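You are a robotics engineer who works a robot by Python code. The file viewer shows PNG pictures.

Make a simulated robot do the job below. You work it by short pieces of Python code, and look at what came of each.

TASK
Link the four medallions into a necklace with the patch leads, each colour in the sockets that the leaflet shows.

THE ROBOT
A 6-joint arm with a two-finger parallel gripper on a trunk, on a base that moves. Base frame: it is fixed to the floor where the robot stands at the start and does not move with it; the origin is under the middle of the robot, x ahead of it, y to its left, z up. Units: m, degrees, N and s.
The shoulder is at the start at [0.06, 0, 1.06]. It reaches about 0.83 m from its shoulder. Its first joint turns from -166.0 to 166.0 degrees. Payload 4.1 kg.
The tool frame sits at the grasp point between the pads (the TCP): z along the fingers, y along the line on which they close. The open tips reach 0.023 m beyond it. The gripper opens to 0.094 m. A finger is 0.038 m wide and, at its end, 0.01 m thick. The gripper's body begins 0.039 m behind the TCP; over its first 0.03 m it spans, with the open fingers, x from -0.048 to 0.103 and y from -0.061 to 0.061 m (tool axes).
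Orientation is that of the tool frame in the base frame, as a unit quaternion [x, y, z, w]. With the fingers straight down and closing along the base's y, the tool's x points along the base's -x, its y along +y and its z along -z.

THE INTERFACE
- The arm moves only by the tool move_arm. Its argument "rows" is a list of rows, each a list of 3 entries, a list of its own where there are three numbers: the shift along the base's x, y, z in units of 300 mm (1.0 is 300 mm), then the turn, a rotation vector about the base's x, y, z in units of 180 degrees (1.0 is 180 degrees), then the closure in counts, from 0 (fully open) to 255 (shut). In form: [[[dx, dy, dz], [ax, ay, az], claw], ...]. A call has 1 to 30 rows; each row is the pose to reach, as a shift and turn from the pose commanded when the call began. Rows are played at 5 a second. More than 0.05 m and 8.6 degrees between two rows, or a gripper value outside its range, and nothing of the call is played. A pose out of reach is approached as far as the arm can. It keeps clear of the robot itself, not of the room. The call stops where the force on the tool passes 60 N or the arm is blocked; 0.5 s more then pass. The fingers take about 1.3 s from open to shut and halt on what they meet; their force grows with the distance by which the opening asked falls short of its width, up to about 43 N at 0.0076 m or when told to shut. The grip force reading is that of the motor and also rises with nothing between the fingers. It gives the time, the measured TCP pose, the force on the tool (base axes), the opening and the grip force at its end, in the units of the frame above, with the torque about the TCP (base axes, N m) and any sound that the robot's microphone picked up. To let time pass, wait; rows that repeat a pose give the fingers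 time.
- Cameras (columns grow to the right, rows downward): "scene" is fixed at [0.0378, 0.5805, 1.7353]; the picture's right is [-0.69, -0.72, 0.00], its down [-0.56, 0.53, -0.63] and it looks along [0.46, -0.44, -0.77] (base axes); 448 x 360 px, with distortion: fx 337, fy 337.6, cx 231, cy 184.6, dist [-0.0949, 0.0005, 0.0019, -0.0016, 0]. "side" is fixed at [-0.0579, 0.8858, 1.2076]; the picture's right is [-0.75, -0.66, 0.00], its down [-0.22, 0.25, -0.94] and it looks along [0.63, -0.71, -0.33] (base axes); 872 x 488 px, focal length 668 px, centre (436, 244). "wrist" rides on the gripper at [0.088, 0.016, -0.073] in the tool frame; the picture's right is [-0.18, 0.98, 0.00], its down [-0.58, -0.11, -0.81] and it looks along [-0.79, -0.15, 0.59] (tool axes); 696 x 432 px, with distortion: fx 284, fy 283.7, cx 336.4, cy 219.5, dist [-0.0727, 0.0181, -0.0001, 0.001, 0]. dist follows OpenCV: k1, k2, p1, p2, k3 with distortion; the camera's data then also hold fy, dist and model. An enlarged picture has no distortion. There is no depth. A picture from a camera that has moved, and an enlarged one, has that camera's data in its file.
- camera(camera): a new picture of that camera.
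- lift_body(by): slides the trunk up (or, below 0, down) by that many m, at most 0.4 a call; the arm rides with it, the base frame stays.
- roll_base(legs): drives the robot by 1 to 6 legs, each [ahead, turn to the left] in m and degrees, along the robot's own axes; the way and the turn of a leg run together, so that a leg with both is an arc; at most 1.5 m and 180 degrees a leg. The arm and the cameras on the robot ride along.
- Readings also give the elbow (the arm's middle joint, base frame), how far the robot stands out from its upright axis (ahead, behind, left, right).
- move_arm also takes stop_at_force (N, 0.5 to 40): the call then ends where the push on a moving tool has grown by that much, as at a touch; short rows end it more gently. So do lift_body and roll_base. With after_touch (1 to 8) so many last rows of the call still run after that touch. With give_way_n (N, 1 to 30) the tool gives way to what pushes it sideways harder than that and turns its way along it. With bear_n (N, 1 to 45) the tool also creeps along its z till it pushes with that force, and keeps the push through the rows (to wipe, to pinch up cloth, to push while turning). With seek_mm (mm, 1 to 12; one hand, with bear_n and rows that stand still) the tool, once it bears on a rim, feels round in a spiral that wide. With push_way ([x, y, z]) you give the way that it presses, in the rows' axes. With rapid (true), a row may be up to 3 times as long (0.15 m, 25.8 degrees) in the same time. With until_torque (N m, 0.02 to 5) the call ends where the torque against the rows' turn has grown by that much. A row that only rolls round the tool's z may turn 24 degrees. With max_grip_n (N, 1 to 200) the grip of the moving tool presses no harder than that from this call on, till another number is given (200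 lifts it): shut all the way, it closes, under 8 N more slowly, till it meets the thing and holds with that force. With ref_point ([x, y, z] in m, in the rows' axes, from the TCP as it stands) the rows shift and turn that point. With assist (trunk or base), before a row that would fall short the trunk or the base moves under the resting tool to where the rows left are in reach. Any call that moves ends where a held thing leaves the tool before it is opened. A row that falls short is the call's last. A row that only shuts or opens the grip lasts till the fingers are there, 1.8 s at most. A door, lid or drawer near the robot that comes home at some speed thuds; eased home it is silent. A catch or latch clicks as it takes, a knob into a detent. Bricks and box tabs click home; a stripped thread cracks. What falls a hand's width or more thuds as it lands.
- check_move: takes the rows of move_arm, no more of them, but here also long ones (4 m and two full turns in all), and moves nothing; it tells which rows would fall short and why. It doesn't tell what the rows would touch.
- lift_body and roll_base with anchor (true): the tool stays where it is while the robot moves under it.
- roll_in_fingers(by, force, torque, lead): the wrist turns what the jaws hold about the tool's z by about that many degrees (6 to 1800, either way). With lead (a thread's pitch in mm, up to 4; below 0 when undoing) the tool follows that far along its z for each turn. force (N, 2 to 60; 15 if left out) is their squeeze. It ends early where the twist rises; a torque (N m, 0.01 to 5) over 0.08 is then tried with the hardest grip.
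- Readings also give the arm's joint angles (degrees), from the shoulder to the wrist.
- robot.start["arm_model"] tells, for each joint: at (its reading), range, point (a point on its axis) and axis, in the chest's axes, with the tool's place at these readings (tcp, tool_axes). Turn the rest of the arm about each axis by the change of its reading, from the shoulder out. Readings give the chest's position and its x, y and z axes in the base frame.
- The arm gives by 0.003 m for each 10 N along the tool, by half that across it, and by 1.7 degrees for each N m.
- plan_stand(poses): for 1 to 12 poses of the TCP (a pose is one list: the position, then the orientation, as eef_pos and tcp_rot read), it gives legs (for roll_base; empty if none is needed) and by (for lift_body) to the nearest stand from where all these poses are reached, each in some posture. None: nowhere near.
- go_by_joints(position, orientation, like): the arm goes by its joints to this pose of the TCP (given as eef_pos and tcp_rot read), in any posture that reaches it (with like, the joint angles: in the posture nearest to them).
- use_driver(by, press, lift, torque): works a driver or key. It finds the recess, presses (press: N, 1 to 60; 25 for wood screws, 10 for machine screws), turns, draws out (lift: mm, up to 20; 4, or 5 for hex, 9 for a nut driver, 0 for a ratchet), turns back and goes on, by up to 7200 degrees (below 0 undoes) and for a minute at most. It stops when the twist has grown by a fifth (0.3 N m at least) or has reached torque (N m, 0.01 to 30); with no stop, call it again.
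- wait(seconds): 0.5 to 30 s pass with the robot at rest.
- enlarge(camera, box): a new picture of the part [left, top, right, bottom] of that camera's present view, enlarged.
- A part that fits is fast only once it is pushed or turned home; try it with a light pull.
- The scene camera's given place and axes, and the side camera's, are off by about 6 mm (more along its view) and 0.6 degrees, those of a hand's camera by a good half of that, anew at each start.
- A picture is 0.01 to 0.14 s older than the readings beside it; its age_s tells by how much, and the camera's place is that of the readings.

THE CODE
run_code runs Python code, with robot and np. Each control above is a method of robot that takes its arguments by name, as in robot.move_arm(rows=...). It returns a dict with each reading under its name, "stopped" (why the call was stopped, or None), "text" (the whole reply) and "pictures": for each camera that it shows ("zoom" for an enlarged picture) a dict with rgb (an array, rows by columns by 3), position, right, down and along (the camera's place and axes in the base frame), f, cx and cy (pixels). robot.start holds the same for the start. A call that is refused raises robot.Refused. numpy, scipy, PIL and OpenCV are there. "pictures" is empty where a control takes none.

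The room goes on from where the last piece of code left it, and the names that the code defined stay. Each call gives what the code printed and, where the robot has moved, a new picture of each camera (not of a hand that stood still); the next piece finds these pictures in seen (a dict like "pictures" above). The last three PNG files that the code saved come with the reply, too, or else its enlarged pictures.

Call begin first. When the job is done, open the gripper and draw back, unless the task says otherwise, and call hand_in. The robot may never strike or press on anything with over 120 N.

Request:
begin()

```text
The code runs in /workdir/runs/start0.
clock: 0.0
eef_pos: [0.3377, -0.2479, 1.1033]
tcp_rot: [0.0, 1.0, 0.0, 0.0]
wrist_force: [-0.3, 0.4, 0.0]
torque: [-0.02, 0.04, 0.02]
width: 0.0937
gripper_force: 0.0
joint angles: [41.8, 1.8, 0.0, 110.0, 0.0, 68.2, -41.8]
elbow: [0.0938, -0.03, 1.3712]
trunk travel left (down, up): [-0.49, 0.1]
robot x, y, heading: [0.0022, 0.0048, 0.2]
stands out: [0.39, 0.255, 0.274, 0.309]
chest position: [0.0002, 0.0003, 1.0606]
chest axes: [[1.0, 0.0, 0.0], [0.0, 1.0, 0.0], [0.0, 0.0, 1.0]]
at 0 s; pictures: scene, wrist, side
```

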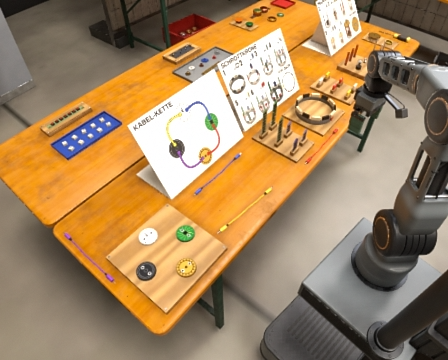

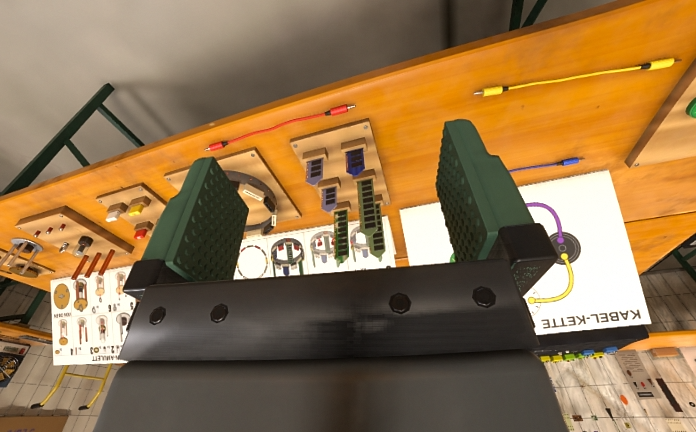

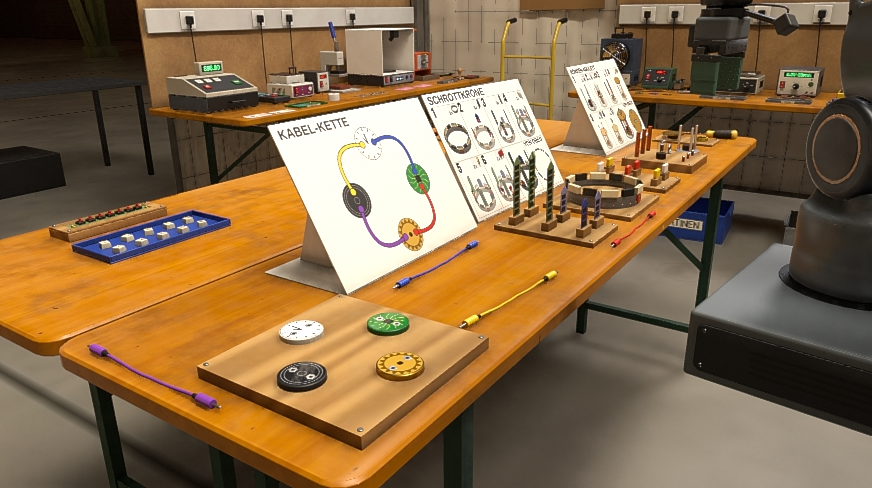

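```python
print(robot.start.keys())
print(robot.start['arm_model'])
for k,v in robot.start['pictures'].items():
    print(k,{a:b for a,b in v.items() if a!='rgb'})
from PIL import Image
def save(p,name):
    Image.fromarray(np.asarray(p['rgb']).astype(np.uint8)).save(name)
r=robot.enlarge(camera='side',box=[260,90,500,300]); save(r['pictures']['zoom'],'leaf.png')
print({a:b for a,b in r['pictures']['zoom'].items() if a!='rgb'}, r['pictures']['zoom']['rgb'].shape)
r=robot.enlarge(camera='side',box=[250,290,450,410]); save(r['pictures']['zoom'],'board.png')
r=robot.enlarge(camera='scene',box=[100,195,240,315]); save(r['pictures']['zoom'],'board2.png')
```

```text
dict_keys(['stopped', 'text', 'clock', 'eef_pos', 'tcp_rot', 'wrist_force', 'torque', 'width', 'gripper_force', 'joint angles', 'elbow', 'trunk travel left (down, up)', 'robot x, y, heading', 'stands out', 'chest position', 'chest axes', 'pictures', 'arm_model'])
{'at': [41.78, 1.78, 0.0, 110.05, 0.0, 68.17, -41.78], 'range': [[-164.0, 164.0], [-84.0, 118.0], [0.0, 0.0], [2.0, 147.0], [-164.0, 164.0], [-115.0, 115.0], [-172.0, 172.0]], 'point': [[0.06, 0.0, -0.1608], [0.06, 0.0, 0.0001], [0.0622, -0.0019, 0.0937], [0.0943, -0.0306, 0.311], [0.1789, -0.1062, 0.3045], [0.3375, -0.2479, 0.2194], [0.3375, -0.2479, 0.1494]], 'axis': [[0.0, 0.0, -1.0], [0.6662, 0.7458, 0.0], [0.0, 0.0, 0.0], [0.6662, 0.7458, 0.0], [0.6923, -0.6185, -0.3718], [0.6662, 0.7458, -0.0001], [0.0, -0.0001, -1.0]], 'slides': [False, False, False, False, False, False, False], 'tcp': [0.3375, -0.2479, 0.0424], 'tool_axes': [[-1.0, 0.0, 0.0], [0.0, 1.0, -0.0001], [0.0, -0.0001, -1.0]]}
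scene {'position': array([0.0378, 0.5805, 1.7353]), 'right': array([-0.6899, -0.7239,  0.    ]), 'down': array([-0.5597,  0.5334, -0.6342]), 'along': array([ 0.4591, -0.4375, -0.7732]), 'f': 337.0, 'cx': 231.0, 'cy': 184.6, 'fy': 337.6, 'dist': array([-0.0949,  0.0005,  0.0019, -0.0016,  0.    ]), 'model': 'radial', 'age_s': 0.053}
wrist {'position': array([ 0.2488, -0.2329,  1.1748]), 'right': array([ 1.862e-01,  9.825e-01, -5.000e-04]), 'down': array([ 0.5821, -0.1099,  0.8056]), 'along': array([ 0.7915, -0.1503, -0.5924]), 'f': 284.0, 'cx': 336.4, 'cy': 219.5, 'fy': 283.7, 'dist': array([-0.0727,  0.0181, -0.0001,  0.001 ,  0.    ]), 'model': 'radial', 'age_s': 0.035}
side {'position': array([-0.0579,  0.8858,  1.2076]), 'right': array([-0.748 , -0.6637,  0.    ]), 'down': array([-0.2196,  0.2475, -0.9437]), 'along': array([ 0.6263, -0.7059, -0.3309]), 'f': 667.5, 'cx': 436.0, 'cy': 244.0, 'age_s': 0.043}
{'position': array([-0.0579,  0.8858,  1.2076]), 'right': array([-0.748 , -0.6637,  0.    ]), 'down': array([-0.2196,  0.2475, -0.9437]), 'along': array([ 0.6263, -0.7059, -0.3309]), 'f': 1551.2, 'cx': 566.1, 'cy': 357.9, 'age_s': 0.043} (488, 872, 3)
at 0 s; pictures: leaf.png, board.png, board2.png
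```

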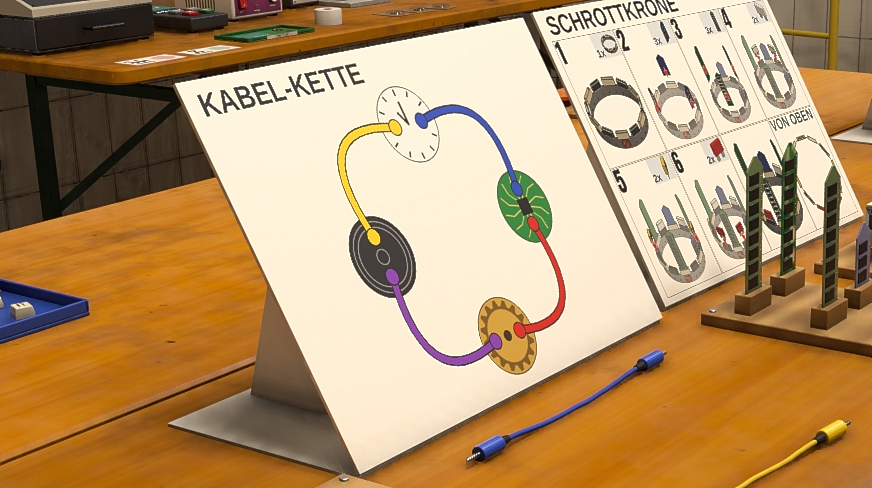

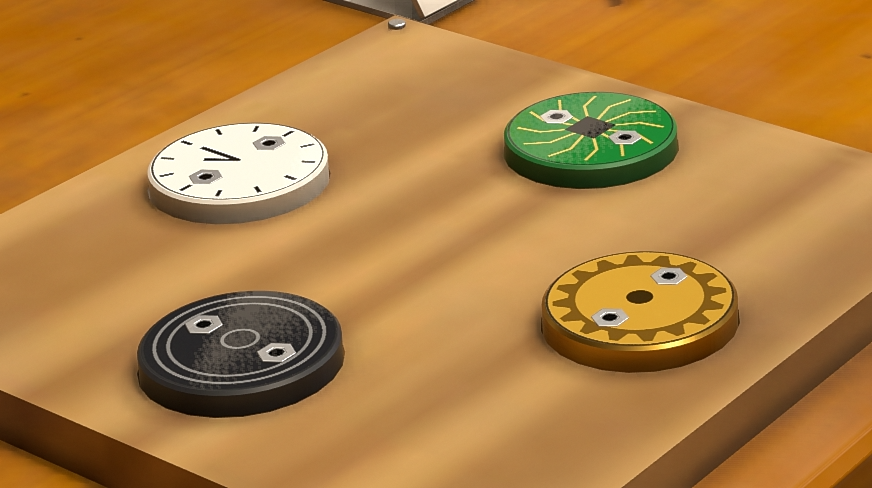

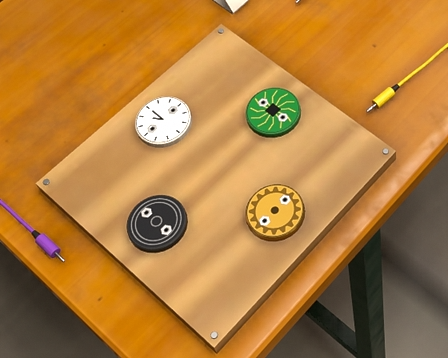

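```python
import cv2
from scipy.spatial.transform import Rotation as R
np.set_printoptions(precision=4,suppress=True)
def ray(p,u,v):
    f=p['f'];fy=p.get('fy',f)
    if 'dist' in p and p['dist'] is not None:
        K=np.array([[f,0,p['cx']],[0,fy,p['cy']],[0,0,1.]])
        x,y=cv2.undistortPointsIter(np.array([[[u,v]]],float),K,np.array(p['dist'],float),None,None,(3,50,1e-9))[0,0] if hasattr(cv2,'undistortPointsIter') else cv2.undistortPoints(np.array([[[u,v]]],float),K,np.array(p['dist'],float))[0,0]
    else:
        x=(u-p['cx'])/f;y=(v-p['cy'])/fy
    d=np.array(p['along'])+x*np.array(p['right'])+y*np.array(p['down'])
    return np.array(p['position'],float),d/np.linalg.norm(d)
def proj(p,X):
    X=np.atleast_2d(X)-p['position']
    c=np.stack([X@p['right'],X@p['down'],X@p['along']],1)
    x=c[:,0]/c[:,2];y=c[:,1]/c[:,2]
    if 'dist' in p and p['dist'] is not None:
        k1,k2,p1,p2,k3=p['dist'];r2=x*x+y*y
        s=1+k1*r2+k2*r2**2+k3*r2**3
        x,y=x*s+2*p1*x*y+p2*(r2+2*x*x),y*s+p1*(r2+2*y*y)+2*p2*x*y
    return np.stack([p['f']*x+p['cx'],p.get('fy',p['f'])*y+p['cy']],1).squeeze()
def onz(p,u,v,z):
    o,d=ray(p,u,v);return o+d*(z-o[2])/d[2]
def tri(*obs):
    A=np.zeros((3,3));b=np.zeros(3);rs=[]
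    for p,u,v in obs:
        o,d=ray(p,u,v);M=np.eye(3)-np.outer(d,d);A+=M;b+=M@o;rs.append((o,M))
    X=np.linalg.solve(A,b)
    return X,[round(float(np.linalg.norm(M@(X-o))),4) for o,M in rs]
P0=robot.start['pictures'];sc=P0['scene'];sd=P0['side'];wr=P0['wrist']
pts={'clock':((148,236),(301,329)),'green':((185.5,232.5),(388,321)),'gear':((186,266),(400,363)),'black':((146.5,269.5),(301,373)),
'pur1':((68,235),(97,349)),'pur2':((110,277),(205,401)),'yel1':((223,229),(471,320)),'yel2':((268,190),(550,276)),'blu1':((198,191),(403,283)),'blu2':((238,157),(472,245)),'red1':((308,161),(617,242)),'red2':((338,133),(651,215))}
for k,(a,b) in pts.items(): print(k,tri((sc,*a),(sd,*b)))
```

```text
clock (array([0.6274, 0.3905, 0.7944]), [0.0013, 0.0013])
green (array([0.5545, 0.2943, 0.7949]), [0.0019, 0.0019])
gear (array([0.4611, 0.3667, 0.794 ]), [0.001, 0.001])
black (array([0.5352, 0.4615, 0.7925]), [0.0014, 0.0014])
pur1 (array([0.8337, 0.5828, 0.7676]), [0.0003, 0.0003])
pur2 (array([0.602 , 0.5552, 0.7701]), [0.0003, 0.0003])
yel1 (array([0.4873, 0.1914, 0.7808]), [0.002, 0.002])
yel2 (array([ 0.4988, -0.041 ,  0.7762]), [0.003, 0.003])
blu1 (array([0.6715, 0.1448, 0.7735]), [0.0018, 0.0018])
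blu2 (array([ 0.6949, -0.0762,  0.7769]), [0.0057, 0.0057])
red1 (array([ 0.4838, -0.2544,  0.786 ]), [0.0034, 0.0034])
red2 (array([ 0.5059, -0.476 ,  0.7848]), [0.0131, 0.0131])
at 0 s; pictures: none, as the robot has not moved
```

```python
def zoom(cam,box,name=None):
    p=robot.enlarge(camera=cam,box=[int(b) for b in box])['pictures']['zoom']
    if name: save(p,name)
    return p
zoom('side',[650,0,830,110],'a.png')
zoom('scene',[340,45,420,130],'b.png')
zoom('wrist',[460,40,696,120],'c.png')
```

```text
at 0 s; pictures: a.png, b.png, c.png
```

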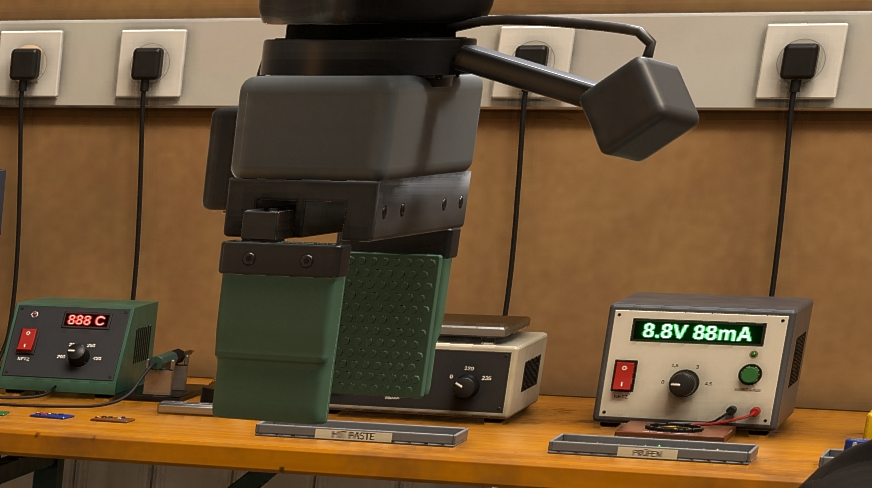

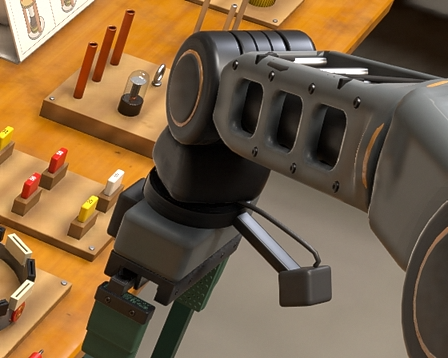

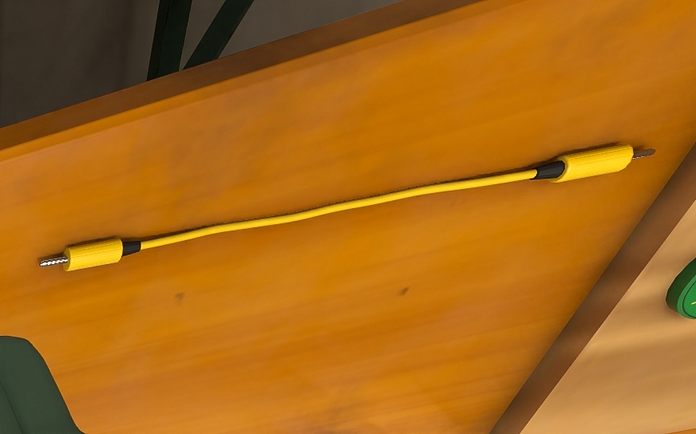

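```python
from scipy.optimize import least_squares
from scipy.spatial.transform import Slerp
AM=robot.start['arm_model']
UP=np.array([0,0,1.])
S={'last':robot.start,'claw':0}
def upd(r):
    S['last']=r; return r
def pose():
    r=S['last']; return np.array(r['eef_pos'],float),R.from_quat(r['tcp_rot']).as_matrix()
def brief(r=None):
    r=r or S['last']
    print('t',r['clock'],'pos',np.array(r['eef_pos']),'F',r['wrist_force'],'T',r['torque'],'w',r['width'],'gf',r['gripper_force'],'q',r['joint angles'],'stop',r['stopped'])
def fk(q,chest=None):
    T=np.eye(4);pts=[]
    for i in range(7):
        ax=np.array(AM['axis'][i]);p=np.array(AM['point'][i])
        pts.append((T@np.r_[p,1])[:3])
        if np.linalg.norm(ax)<.5: continue
        Ri=R.from_rotvec(ax/np.linalg.norm(ax)*np.radians(q[i]-AM['at'][i])).as_matrix()
        Ti=np.eye(4);Ti[:3,:3]=Ri;Ti[:3,3]=p-Ri@p;T=T@Ti
    pos=(T@np.r_[AM['tcp'],1])[:3];Rm=T[:3,:3]@np.array(AM['tool_axes']).T
    if chest is None: chest=getchest()
    c,A=chest
    return c+A@pos,A@Rm,[c+A@p for p in pts]
def getchest():
    r=S['last'];return np.array(r['chest position'],float),np.array(r['chest axes'],float).T
def mkchest(x,y,hd=0,z=1.0606): return np.array([x,y,z]),R.from_euler('z',hd,degrees=True).as_matrix()
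IDX=[0,1,3,4,5,6];LO=np.array([AM['range'][i][0] for i in IDX]);HI=np.array([AM['range'][i][1] for i in IDX])
def ik(pos,Rm,q0=None,chest=None):
    if q0 is None:q0=S['last']['joint angles']
    if chest is None: chest=getchest()
    def full(x):
        q=np.zeros(7);q[IDX]=x;return q
    def res(x):
        p,M,_=fk(full(x),chest);return np.r_[p-pos,0.2*R.from_matrix(M@Rm.T).as_rotvec()]
    s=least_squares(res,np.clip(np.array(q0,float)[IDX],LO+.01,HI-.01),bounds=(LO,HI),x_scale=30,max_nfev=60)
    return full(s.x),float(np.linalg.norm(s.fun))
def iks(pos,Rm,chest=None):
    out=[]
    if chest is None: chest=getchest()
    l=chest[1].T@(pos-0.177*Rm[:,2]-chest[0]);j1=-np.degrees(np.arctan2(l[1],l[0]-.06))
    for j5,j6 in[(0,60),(90,60),(-90,60),(0,-60),(90,-60),(-90,-60)]:
        for j7 in(-110,0,110):
            q,e=ik(pos,Rm,[j1,20,0,90,j5,j6,j7],chest)
            if e<1e-3 and not any(np.abs(q-o).max()<2 for o in out): out.append(q)
    return out
def dirv(deg): return np.array([np.cos(np.radians(deg)),np.sin(np.radians(deg)),0])
def Rtool(az,tilt):
    # camera side (+x) toward azimuth az; tilt>0: fingers point toward az (pick pose); tilt<0: body leans toward az (insert pose)
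    p=dirv(az);t=np.radians(tilt)
    z=np.sin(t)*p-np.cos(t)*UP;x=np.cos(t)*p+np.sin(t)*UP
    return np.stack([x,np.cross(z,x),z],1)
def mkrows(poses,claw=None,p0=None,R0=None):
    if p0 is None:p0,R0=pose()
    c=S['claw'] if claw is None else claw
    return [[list(map(float,(p-p0)/.3)),list(map(float,R.from_matrix(M@R0.T).as_rotvec()/np.pi)),int(c)] for p,M in poses]
def interp(p0,R0,p1,R1,step=.04,ast=7.5):
    rv=R.from_matrix(R1@R0.T).as_rotvec()
    n=int(max(1,np.ceil(np.linalg.norm(p1-p0)/step),np.ceil(np.degrees(np.linalg.norm(rv))/ast)))
    return [(p0+(p1-p0)*k/n,R.from_rotvec(rv*k/n).as_matrix()@R0) for k in range(1,n+1)]
def play(poses,**kw):
    for i in range(0,len(poses),28):
        r=upd(robot.move_arm(rows=mkrows(poses[i:i+28]),**kw))
        if r['stopped']: print('STOPPED',r['stopped']);break
    return r
def goto(p1,R1=None,step=.04,ast=7.5,**kw):
    p0,R0=pose()
    if R1 is None:R1=R0
    return play(interp(p0,R0,np.array(p1,float),R1,step,ast),**kw)
def rel(d,step=.04,**kw):
    d=np.array(d,float);n=int(max(1,np.ceil(np.linalg.norm(d)/step)))
    r=upd(robot.move_arm(rows=[[list(map(float,d*k/n/.3)),[0,0,0],int(S['claw'])] for k in range(1,n+1)],**kw))
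    if r['stopped']: print('STOPPED',r['stopped'])
    return r
def grip(c,n=2,**kw):
    S['claw']=int(c);return upd(robot.move_arm(rows=[[[0,0,0],[0,0,0],int(c)]]*n,**kw))
def cam(c,name=None):
    p=robot.camera(camera=c)['pictures'][c]
    if name: save(p,name)
    return p
def simpath(poses,q0=None,chest=None):
    q=q0;out=[]
    for p,M in poses:
        q,e=ik(p,M,q,chest);out.append((q,e))
    return out
print(fk(robot.start['joint angles'])[:2]);print(Rtool(180,0))
env={'leafTL':((124,139),(269,126)),'leafTR':((215,68),(417,97)),'leafBL':((172,199),(347,294)),'leafBR':((243,138),(476,229)),
'b_far':((169,203),(340,293)),'b_right':((227,246),(488,338)),'b_near':((167,310),(365,438)),'b_left':((107,256),(198,367)),
'chestcorner':((298,289),(693,309)),'stand1':((297,161),(592,240)),'stand2':((313,144),(618,227)),'stand3':((252,139),(494,227))}
for k,(a,b) in env.items(): print(k,tri((sc,*a),(sd,*b)))
for uv in [(160,333),(55,232),(230,257),(300,183),(350,128)]: print(uv,onz(sc,*uv,0.765))
```

```text
(array([ 0.3377, -0.2478,  1.1032]), array([[-1.    ,  0.    , -0.    ],
       [ 0.    ,  1.    , -0.0001],
       [ 0.    , -0.0001, -1.    ]]))
[[-1.  0. -0.]
 [ 0.  1.  0.]
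 [ 0.  0. -1.]]
leafTL (array([0.8005, 0.2992, 1.0428]), [0.0011, 0.0011])
leafTR (array([ 0.9232, -0.1694,  1.0317]), [0.0069, 0.0069])
leafBL (array([0.7094, 0.2354, 0.7719]), [0.0022, 0.0022])
leafBR (array([ 0.7622, -0.1727,  0.7716]), [0.0049, 0.0049])
b_far (array([0.6949, 0.2596, 0.7854]), [0.004, 0.004])
b_right (array([0.4299, 0.2266, 0.7849]), [0.0017, 0.0017])
b_near (array([0.3966, 0.4882, 0.7801]), [0.001, 0.001])
b_left (array([0.6662, 0.5254, 0.7785]), [0.0006, 0.0006])
chestcorner (array([0.1625, 0.2278, 0.9111]), [0.0019, 0.0019])
stand1 (array([ 0.513 , -0.2158,  0.7928]), [0.0066, 0.0066])
stand2 (array([ 0.5294, -0.3474,  0.7842]), [0.0032, 0.0032])
stand3 (array([ 0.7268, -0.189 ,  0.7796]), [0.0055, 0.0055])
(160, 333) [0.3646 0.5413 0.765 ]
(55, 232) [0.8782 0.6111 0.765 ]
(230, 257) [0.4012 0.2385 0.765 ]
(300, 183) [ 0.4408 -0.1617  0.765 ]
(350, 128) [ 0.4855 -0.5707  0.765 ]
at 0 s; pictures: none, as the robot has not moved
```

```python
p0,R0=pose()
tgt=np.array([0.487,0.19,0.90]);Rt=Rtool(93,55)
print(iks(tgt,Rt))
path=interp(p0,R0,np.array([0.45,0.1,1.05]),Rtool(120,25));path+=interp(*path[-1],tgt,Rt)
for (q,e),(p,M) in zip(simpath(path),path): print(p,q.round(0),round(e,4))
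print(robot.check_move(rows=mkrows(path))['text'])
```

```text
[array([  -5.8883,   41.1337,    0.    ,  107.9625, -107.5663,  -59.1149,
       -143.299 ]), array([ -5.9058,  41.1344,   0.    , 107.9692,  72.4458,  59.1038,
        36.7018])]
[ 0.3489 -0.2131  1.098 ] [ 36.   1.   0. 112.  -0.  70. -30.] 0.0
[ 0.3602 -0.1783  1.0926] [ 31.   1.   0. 113.   0.  71. -19.] 0.0
[ 0.3714 -0.1435  1.0873] [ 26.   2.   0. 113.   2.  73.  -9.] 0.0
[ 0.3826 -0.1087  1.082 ] [ 21.   3.   0. 113.   4.  74.   2.] 0.0
[ 0.3939 -0.074   1.0766] [ 16.   4.   0. 113.   6.  75.  11.] 0.0
[ 0.4051 -0.0392  1.0713] [ 11.   6.   0. 112.   9.  75.  21.] 0.0
[ 0.4163 -0.0044  1.066 ] [  7.   8.   0. 111.  13.  75.  30.] 0.0
[0.4275 0.0304 1.0607] [  3.  11.   0. 109.  16.  74.  39.] 0.0
[0.4388 0.0652 1.0553] [ -1.  13.   0. 107.  20.  73.  47.] 0.0
[0.45 0.1  1.05] [ -5.  16.   0. 105.  24.  72.  55.] 0.0
[0.4562 0.115  1.025 ] [ -4.  19.   0. 106.  30.  69.  54.] 0.0
[0.4623 0.13   1.    ] [ -4.  23.   0. 107.  38.  65.  52.] 0.0
[0.4685 0.145  0.975 ] [ -5.  27.   0. 108.  46.  62.  49.] 0.0
[0.4747 0.16   0.95  ] [ -5.  31.   0. 108.  54.  60.  45.] 0.0
[0.4808 0.175  0.925 ] [ -5.  36.   0. 108.  63.  59.  41.] 0.0
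[0.487 0.19  0.9  ] [ -6.  41.   0. 108.  72.  59.  37.] 0.0
every row is in reach
at 0 s; pictures: scene, wrist, side
```

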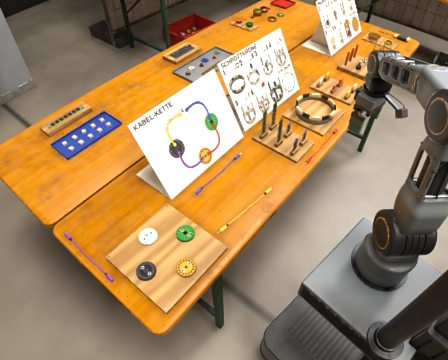

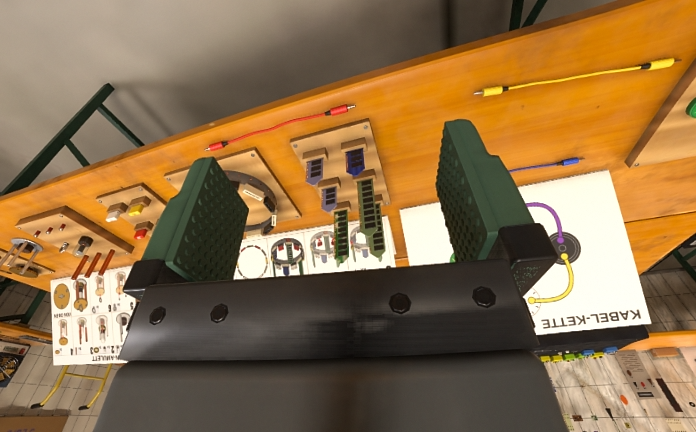

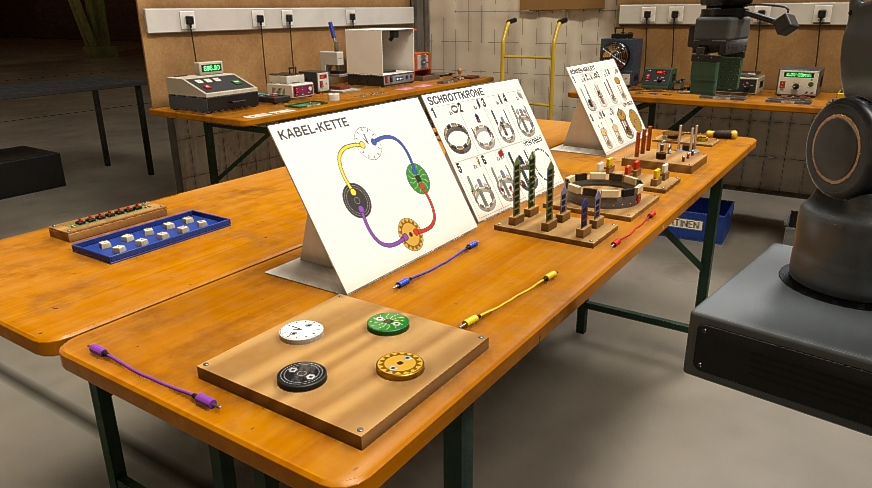

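```python
r=play(path);brief();print(r['text'])
W={}
def snap(name,fn=None):
    p=cam('wrist',fn);p['tcp'],p['R']=pose();W[name]=p;return p
snap('y1');
```

```text
t 3.7 pos [0.4852 0.1915 0.8999] F [-0.1, -1.0, -0.6] T [0.01, 0.0, 0.03] w 0.0937 gf 0.0 q [-6.1, 40.8, 0.0, 108.1, 72.2, 58.9, 37.2] stop None
clock: 3.7
eef_pos: [0.4852, 0.1915, 0.8999]
tcp_rot: [0.611, 0.644, 0.315, -0.334]
wrist_force: [-0.1, -1.0, -0.6]
torque: [0.01, 0.0, 0.03]
width: 0.0937
gripper_force: 0.0
joint angles: [-6.1, 40.8, 0.0, 108.1, 72.2, 58.9, 37.2]
elbow: [0.2916, 0.026, 1.2726]
joints allow a turn about the tool's z of: [130.0, -210.0]
trunk travel left (down, up): [-0.49, 0.1]
robot x, y, heading: [0.0022, 0.0048, 0.2]
stands out: [0.549, 0.255, 0.274, 0.268]
chest position: [-0.0, 0.0003, 1.0607]
chest axes: [[1.0, 0.0, 0.0002], [0.0, 1.0, 0.0], [-0.0002, 0.0, 1.0]]
at 4 s; pictures: scene, wrist, side
```

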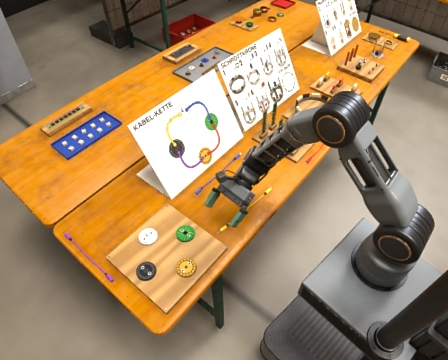

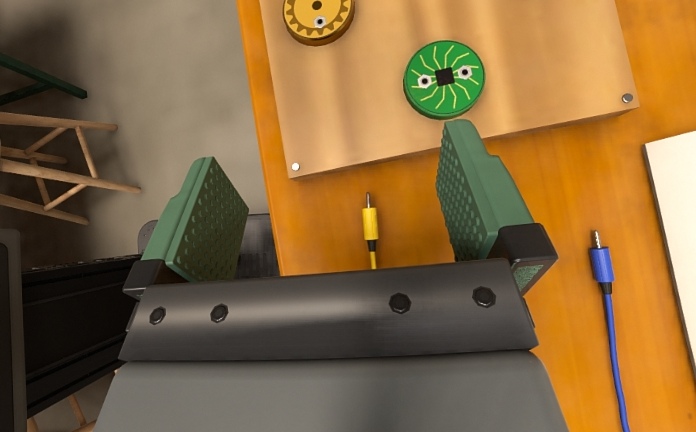

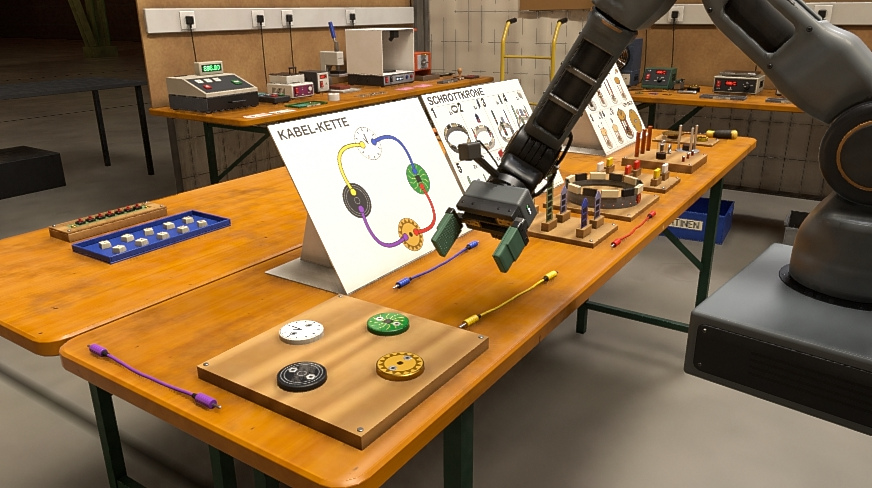

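```python
def zs(name,box,fn=None):
    p=zoom('wrist',box,fn);p['tcp'],p['R']=pose();W[name]=p;return p
zs('y1z',[310,180,430,255],'a.png')
goto([0.47,0.19,0.83],Rt);brief()
snap('y2');print(proj(W['y2'],[0.487,0.195,0.775]))
c=proj(W['y2'],[0.487,0.195,0.775]);zs('y2z',[c[0]-90,c[1]-56,c[0]+90,c[1]+56],'b.png')
goto([0.515,0.19,0.83],Rt);brief()
snap('y3')
c=proj(W['y3'],[0.487,0.195,0.775]);zs('y3z',[c[0]-90,c[1]-56,c[0]+90,c[1]+56],'c.png');
```

```text
t 4.6 pos [0.4704 0.188  0.8308] F [0.1, 0.5, -0.2] T [0.03, -0.02, -0.02] w 0.0937 gf 0.0 q [-5.9, 50.1, 0.0, 108.4, 78.3, 56.8, 25.7] stop None
[378.6894 197.506 ]
t 5.4 pos [0.5165 0.1905 0.8291] F [0.0, -0.1, 0.1] T [-0.01, 0.0, 0.02] w 0.0937 gf 0.1 q [-5.7, 54.8, 0.0, 97.3, 74.0, 58.4, 33.2] stop None
at 5 s; pictures: scene, wrist, side, a.png, b.png, c.png
```

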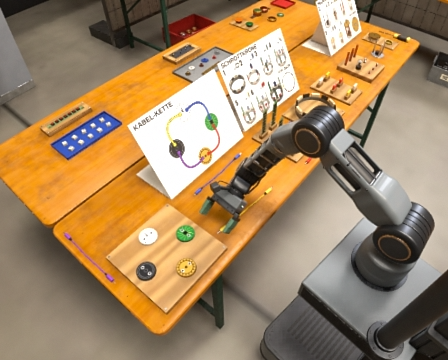

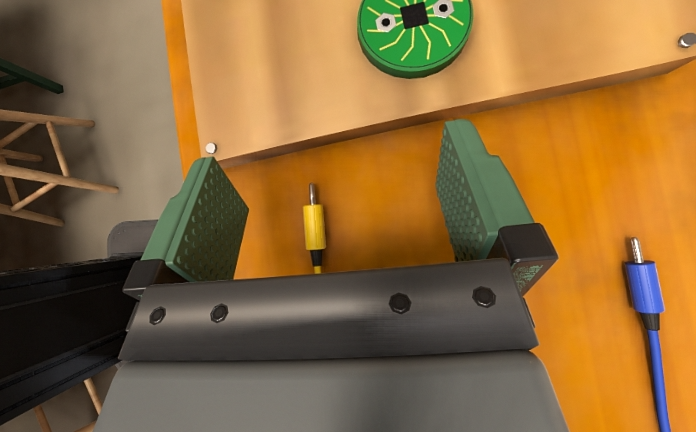

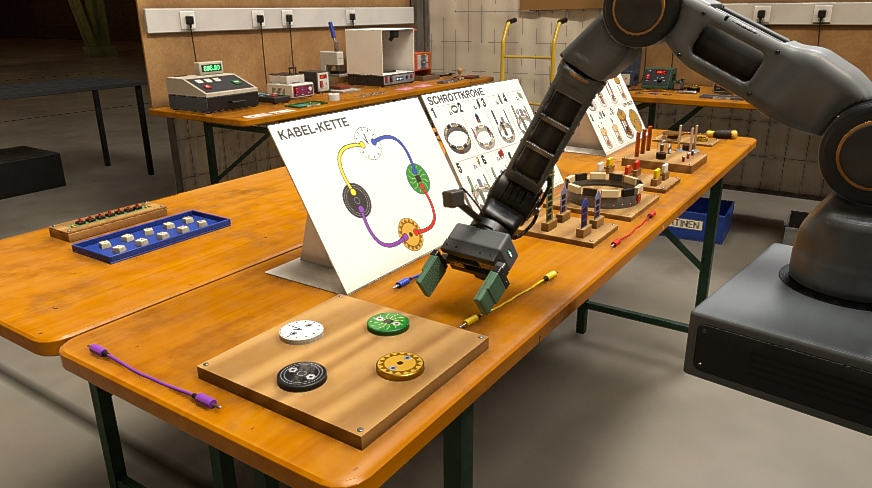

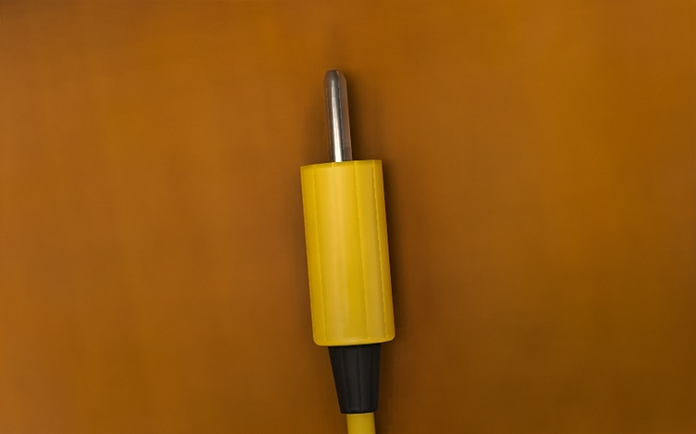

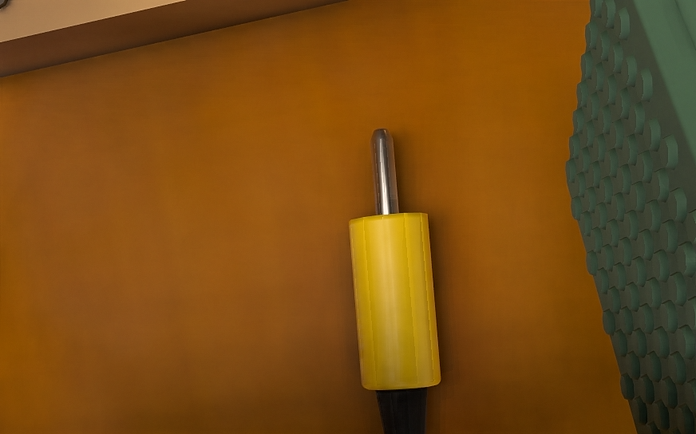

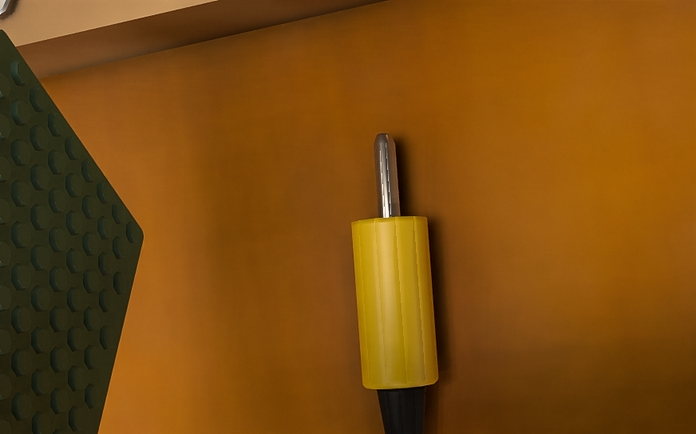

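```python
tip=tri((W['y1z'],334,70),(W['y2z'],382,129),(W['y3z'],384,133))
sh=tri((W['y1z'],341,164),(W['y2z'],388.5,217),(W['y3z'],389.5,220))
re=tri((W['y1z'],354,341),(W['y2z'],401,385),(W['y3z'],401,384))
print(tip,sh,re)
print('pin',np.linalg.norm(tip[0]-sh[0]),'body',np.linalg.norm(re[0]-sh[0]))
z=sh[0][2]
print('dia',np.linalg.norm(onz(W['y1z'],307,255,z)-onz(W['y1z'],389,249,z)),'pin dia',np.linalg.norm(onz(W['y1z'],328,130,z)-onz(W['y1z'],350,128,z)),'relief',np.linalg.norm(onz(W['y1z'],354,341,z)-onz(W['y1z'],359,412,z)),'cable',np.linalg.norm(onz(W['y1z'],346,425,z)-onz(W['y1z'],374,423,z)))
print(W['y1z'].keys())
for k in ['y1','y2','y3']:
    p=W[k];print(p['R'].T@(p['position']-p['tcp']),p['R'].T@p['along'],p['age_s'])
```

```text
(array([0.4936, 0.2081, 0.7787]), [0.001, 0.0006, 0.0005]) (array([0.4939, 0.1947, 0.7791]), [0.001, 0.0006, 0.0005]) (array([0.4943, 0.1694, 0.7789]), [0.0009, 0.0007, 0.0004])
pin 0.01347199309772926 body 0.02524245273721543
dia 0.011655600642443892 pin dia 0.003136136883973645 relief 0.010120182226994049 cable 0.003971696789403963
dict_keys(['position', 'right', 'down', 'along', 'f', 'cx', 'cy', 'age_s', 'rgb', 'tcp', 'R'])
[ 0.0868  0.0172 -0.073 ] [-0.7916 -0.1485  0.5927] 0.032
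[ 0.0871  0.0157 -0.0725] [-0.7921 -0.1487  0.592 ] 0.025
[ 0.0857  0.0145 -0.0718] [-0.7919 -0.1498  0.5919] 0.025
at 5 s; pictures: none, as the robot has not moved
```

```python
O=np.array([0.545,0.378,0]);e1=dirv(7);e2=dirv(97)
SK={'Cy':O+.085*e1+.015*e2,'Cb':O+.085*e1-.015*e2,'Gb':O-.085*e2+.015*e1,'Gr':O-.085*e2-.015*e1,'Er':O-.085*e1-.015*e2,'Ep':O-.085*e1+.015*e2,'Kp':O+.085*e2-.015*e1,'Ky':O+.085*e2+.015*e1}
tests=[(k,SK[k]+.023*dirv(h)+[0,0,z],Rtool(h,-30)) for k,h in[('Cy',97),('Cy',52),('Cb',-38),('Cb',-83),('Gb',7),('Gb',-38),('Gr',187),('Er',-128),('Ep',142),('Kp',187),('Ky',52)] for z in(0.83,)]
tests+=[('purfar',np.array([.82,.58,.8]),Rtool(7,60)),('purnear',np.array([.61,.555,.8]),Rtool(187,60)),('y2nd',np.array([.79,.41,.8]),Rtool(7,60)),('b2nd',np.array([.58,.14,.8]),Rtool(-83,60)),('blue',np.array([.67,.135,.8]),Rtool(97,60)),('yel',np.array([.49,.165,.8]),Rtool(93,60))]
for ch in[(0.08,0.22,0,1.06),(0.10,0.30,0,1.12)]:
    C=mkchest(*ch);print(ch)
    for k,p,M in tests:
        print(' ',k,round(np.degrees(np.arctan2(M[1,0],M[0,0]))),[list(q.round().astype(int)[IDX].tolist()) for q in iks(p,M,C)])
```

```text
(0.08, 0.22, 0, 1.06)
  Cy 97 [[-32, 59, 74, -30, 64, 133], [-32, 59, 74, 150, -64, -47]]
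  Cy 52 [[-26, 72, 47, -13, 88, 158]]
  Cb -38 [[-8, 64, 63, 22, 75, -144], [-8, 64, 63, -158, -75, 36]]
  Cb -83 [[-5, 52, 89, 42, 48, -123], [-5, 52, 89, -138, -48, 57]]
  Gb 7 []
  Gb -38 [[-1, 54, 86, 20, 66, -154], [-1, 54, 86, -160, -66, 26]]
  Gr -173 [[-11, 32, 137, 7, -19, -3]]
  Er -128 [[-10, 29, 144, 129, 26, -170], [-10, 29, 144, -51, -26, 10]]
  Ep 142 [[-45, 34, 131, -71, 32, 150], [-45, 34, 131, 109, -32, -30]]
  Kp -173 [[-40, 36, 126, 65, -18, -35], [-40, 36, 126, -115, 18, 145]]
  Ky 52 [[-35, 64, 65, -9, 80, 166]]
  purfar 7 [[-33, 95, 20, -72, 23, -96], [-33, 95, 20, 108, -23, 84]]
  purnear -173 []
  y2nd 7 [[-19, 68, 77, -156, 26, -16], [-19, 68, 77, 24, -26, 164]]
  b2nd -83 [[-10, 58, 103, -77, 63, -21], [-10, 58, 103, 103, -63, 159]]
  blue 97 [[23, 81, 48, 48, 91, 42], [23, 81, 48, -132, -91, -138]]
  yel 93 [[30, 57, 106, 50, 70, 15], [30, 57, 106, -130, -70, -165]]
(0.1, 0.3, 0, 1.12)
  Cy 97 [[-25, 60, 87, -38, 50, 138], [-25, 60, 87, 142, -50, -42]]
  Cy 52 [[-20, 70, 65, -16, 72, 156], [-20, 70, 65, 164, -72, -24]]
  Cb -38 [[0, 68, 69, 20, 69, -153], [0, 68, 69, -160, -69, 27]]
  Cb -83 [[4, 58, 92, 43, 46, -136], [4, 58, 91, -137, -46, 44]]
  Gb 7 []
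  Gb -38 [[8, 60, 87, 16, 61, -162], [8, 60, 87, -164, -61, 18]]
  Gr -173 [[5, 44, 138, -11, -31, 0]]
  Er -128 [[9, 43, 143, -51, -34, -11], [9, 43, 143, 129, 34, 169]]
  Ep 142 [[-36, 44, 140, 69, -31, 6]]
  Kp -173 [[-31, 44, 134, 25, -29, -1]]
  Ky 52 [[-29, 62, 81, -13, 65, 165]]
  purfar 7 [[-27, 85, 51, -130, 23, -37], [-27, 85, 51, 50, -23, 143]]
  purnear -173 []
  y2nd 7 []
  b2nd -83 [[1, 66, 102, -92, 59, -13], [1, 66, 102, 88, -59, 167]]
  blue 97 []
  yel 93 [[40, 69, 93, 41, 73, 14], [40, 69, 93, -139, -73, -166]]
at 5 s; pictures: none, as the robot has not moved
```

```python
def safe(poses,q0=None,verbose=False,chest=None,jmax=25):
    q=np.array(S['last']['joint angles'] if q0 is None else q0,float);ok=True;mx=0
    for (qq,e),(p,M) in zip(simpath(poses,q,chest),poses):
        d=np.abs(qq-q).max();mx=max(mx,d);q=qq
        if verbose: print(p,qq.round(0)[IDX],round(e,4))
        if e>1e-3 or d>jmax: ok=False
    return ok,q,mx
def viewpose(az,tilt,dist,target,up=14):
    M=Rtool(az,tilt)
    al=np.array([-0.7915,-0.1503,0.5924]);dn=np.array([-0.5821,-0.1099,-0.8056])
    d=M@(al*np.cos(np.radians(up))-dn*np.sin(np.radians(up)))
    return target-d*dist-M@np.array([.088,.016,-.073]),M
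T=np.array([0.545,0.378,0.797])
views=[viewpose(*a,T,up=18) for a in[(93,45,.27),(60,50,.27),(70,25,.27),(120,25,.27),(150,20,.27),(180,5,.28),(215,5,.28),(180,-15,.28),(140,-15,.28),(110,10,.27)]]
p,M=pose();q=None
views=[(np.array([.5,.19,.92]),M)]+views
for v in views:
    ok,q,mx=safe(interp(p,M,*v),q);p,M=v;print(p,ok,q.round(0)[IDX],round(mx))
```

```text
[0.5  0.19 0.92] True [ -6.  40. 105.  70.  60.  41.] 5
[0.5614 0.3225 0.9476] True [-21.  47.  80.  57.  53.  72.] 9
[0.522  0.3113 0.9421] True [-26.  34. 108. 104.  26.  51.] 14
[0.5571 0.3721 0.9578] False [-33.  46.  74.  22.  42. 128.] 26
[0.5573 0.3835 0.9578] True [-31.  61.  47.  26.  74.  83.] 8
[0.5408 0.3959 0.9573] True [-34.  71.  25.  18.  92.  64.] 6
[0.4863 0.3925 0.9572] True [-42.  51.  61.   4.  71.  40.] 11
[0.4886 0.3562 0.9572] True [-40.  47.  69.   0.  69.   4.] 7
[0.4351 0.3925 0.9275] True [-50.  39.  89. -17.  43.  62.] 12
[0.4701 0.4598 0.9275] True [-53.  60.  51. -16.  70.  98.] 9
[0.5438 0.4204 0.9527] True [-38.  63.  41.  10.  73. 106.] 4
at 5 s; pictures: none, as the robot has not moved
```

```python
VS=[]
for i,v in enumerate(views):
    r=goto(*v,step=.035,ast=6)
    if r['stopped']:break
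    p=snap('v%d'%i);p['q']=r['joint angles'];p['chest']=getchest();VS.append(p)
brief()
def montage(ps,fn,n=3,sc=.5):
    ims=[cv2.resize(np.asarray(p['rgb'] if isinstance(p,dict) else p),None,fx=sc,fy=sc,interpolation=cv2.INTER_AREA) for p in ps]
    while len(ims)%n: ims.append(np.zeros_like(ims[0]))
    Image.fromarray(np.vstack([np.hstack(ims[i:i+n]) for i in range(0,len(ims),n)])).save(fn)
montage(VS,'a.png',3,.6)
```

```text
t 23.6 pos [0.5451 0.419  0.9541] F [-0.6, 0.5, 0.4] T [0.01, -0.02, 0.02] w 0.0937 gf 0.1 q [-38.3, 62.9, 0.0, 40.3, 9.9, 73.7, 105.4] stop None
at 24 s; pictures: scene, wrist, side, a.png
```

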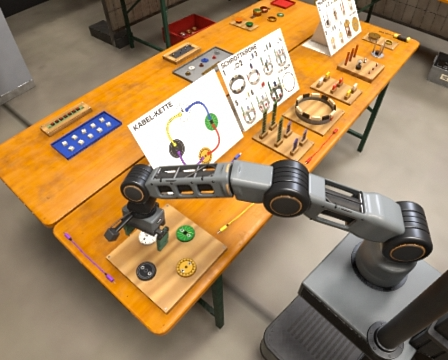

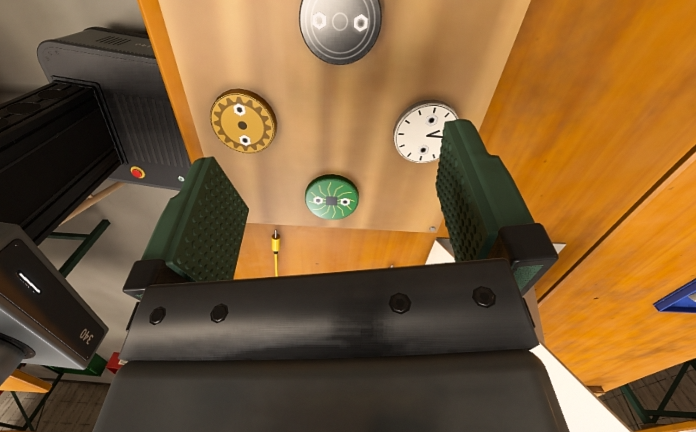

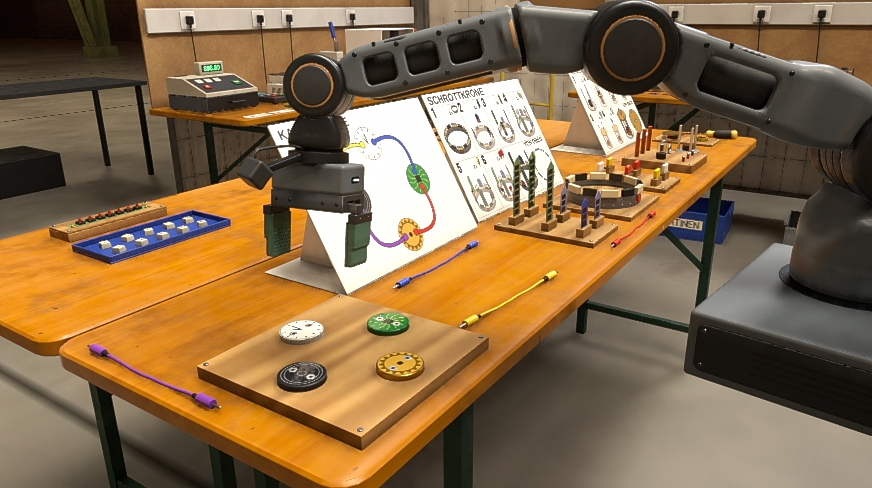

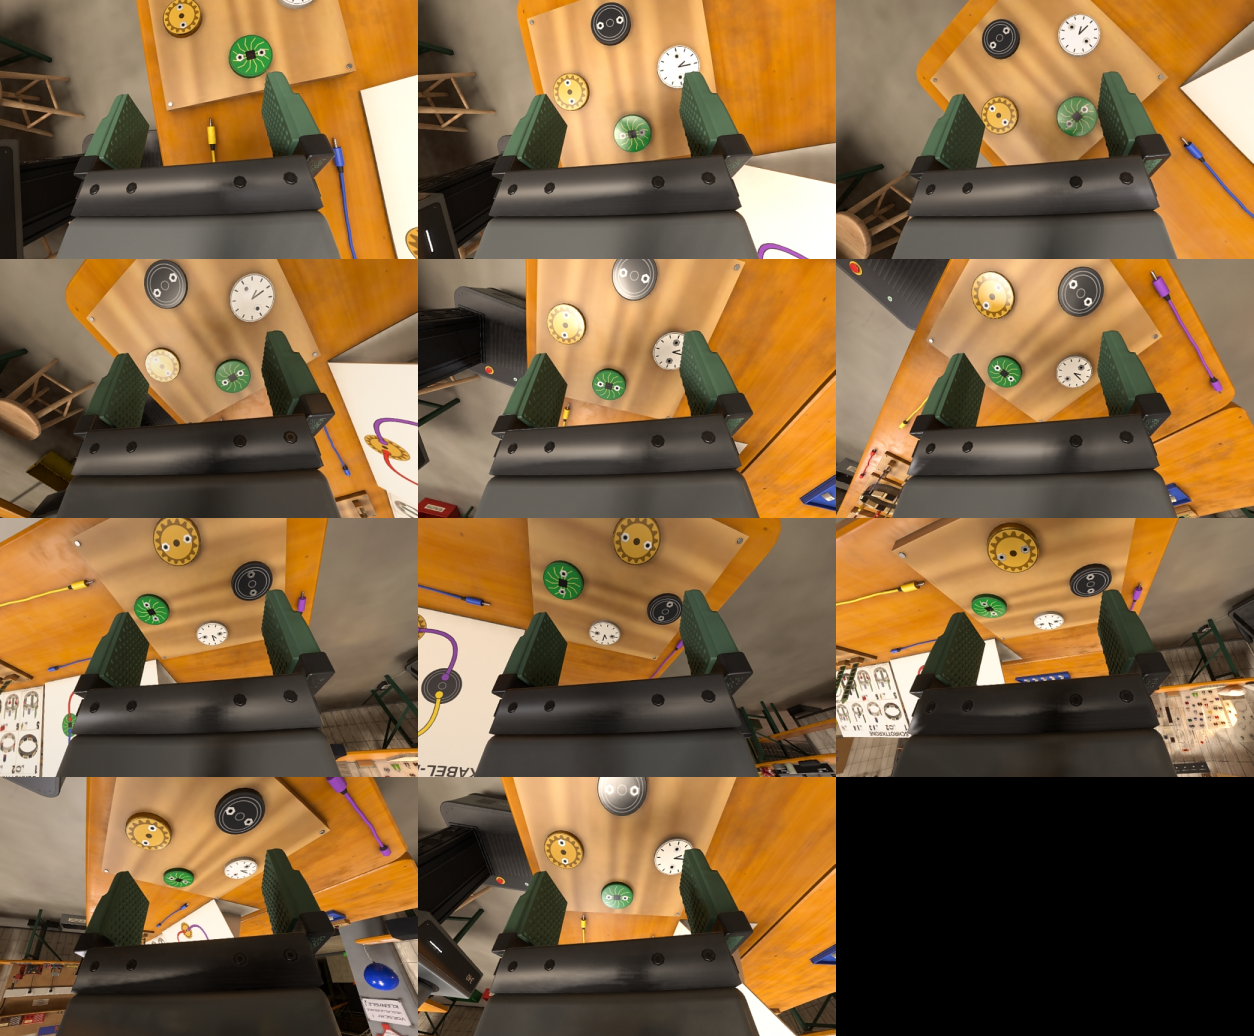

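```python
v10=VS[10]
man={'Kp':(320,19),'Ky':(361,22),'Ep':(240,109),'Er':(244,139),'Gr':(318,200),'Gb':(345,202),'Cy':(431,120),'Cb':(423,149)}
ZS=0.802
SK={k:onz(v10,*uv,ZS) for k,uv in man.items()}
def ortho(p,c,half=.012,res=.0002):
    n=int(round(half/res));g=np.arange(-n,n+1)*res
    X,Y=np.meshgrid(g,g);P=np.stack([c[0]-Y.ravel(),c[1]-X.ravel(),np.full(X.size,c[2])],1)
    uv=proj(p,P).astype(np.float32).reshape(2*n+1,2*n+1,2)
    return cv2.remap(np.ascontiguousarray(p['rgb']).astype(np.uint8),uv[...,0],uv[...,1],cv2.INTER_CUBIC),P.reshape(2*n+1,2*n+1,3)
def findhole(p,c,search=.006,res=.0002):
    im,P=ortho(p,c,search+.004,res);g=im.astype(np.float32).min(2)
    n=int(.004/res);y,x=np.mgrid[-n:n+1,-n:n+1]*res;rr=np.hypot(x,y)
    t=np.clip((rr-.0012)/.0016,0,1).astype(np.float32);m=(rr<=.0038).astype(np.float32)
    t0=(t-(t*m).sum()/m.sum())*m
    s=cv2.matchTemplate(g,t0,cv2.TM_CCORR)/ (t0*t0).sum()
    i,j=np.unravel_index(s.argmax(),s.shape)
    return P[i+n,j+n],float(s.max()),im,(j+n,i+n)
def detect(ps,SK,search,fn='a.png',cor=lambda p:p):
    obs=[];rows=[]
    for vi,p in enumerate(ps):
        row=[];pc=cor(p)
        for k,c in SK.items():
            X,s,im,ij=findhole(pc,c,search);uv=proj(pc,X)
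            im=im.copy();cv2.drawMarker(im,ij,(255,0,0),cv2.MARKER_CROSS,8);cv2.putText(im,'%d'%s,(2,12),0,.4,(255,0,255));row.append(im)
            if s>45 and 4<uv[1]<p['rgb'].shape[0]-4: obs.append((vi,k,uv))
        rows.append(np.hstack(row))
    Image.fromarray(np.vstack(rows)).save(fn);return obs
obs=detect(VS,SK,.008)
print(SK,len(obs))
```

```text
{'Kp': array([0.5224, 0.4594, 0.802 ]), 'Ky': array([0.5512, 0.4626, 0.802 ]), 'Ep': array([0.463 , 0.3825, 0.802 ]), 'Er': array([0.4653, 0.3539, 0.802 ]), 'Gr': array([0.5425, 0.2936, 0.802 ]), 'Gb': array([0.5719, 0.2965, 0.802 ]), 'Cy': array([0.6272, 0.4028, 0.802 ]), 'Cb': array([0.6309, 0.3745, 0.802 ])} 81
at 24 s; pictures: a.png
```

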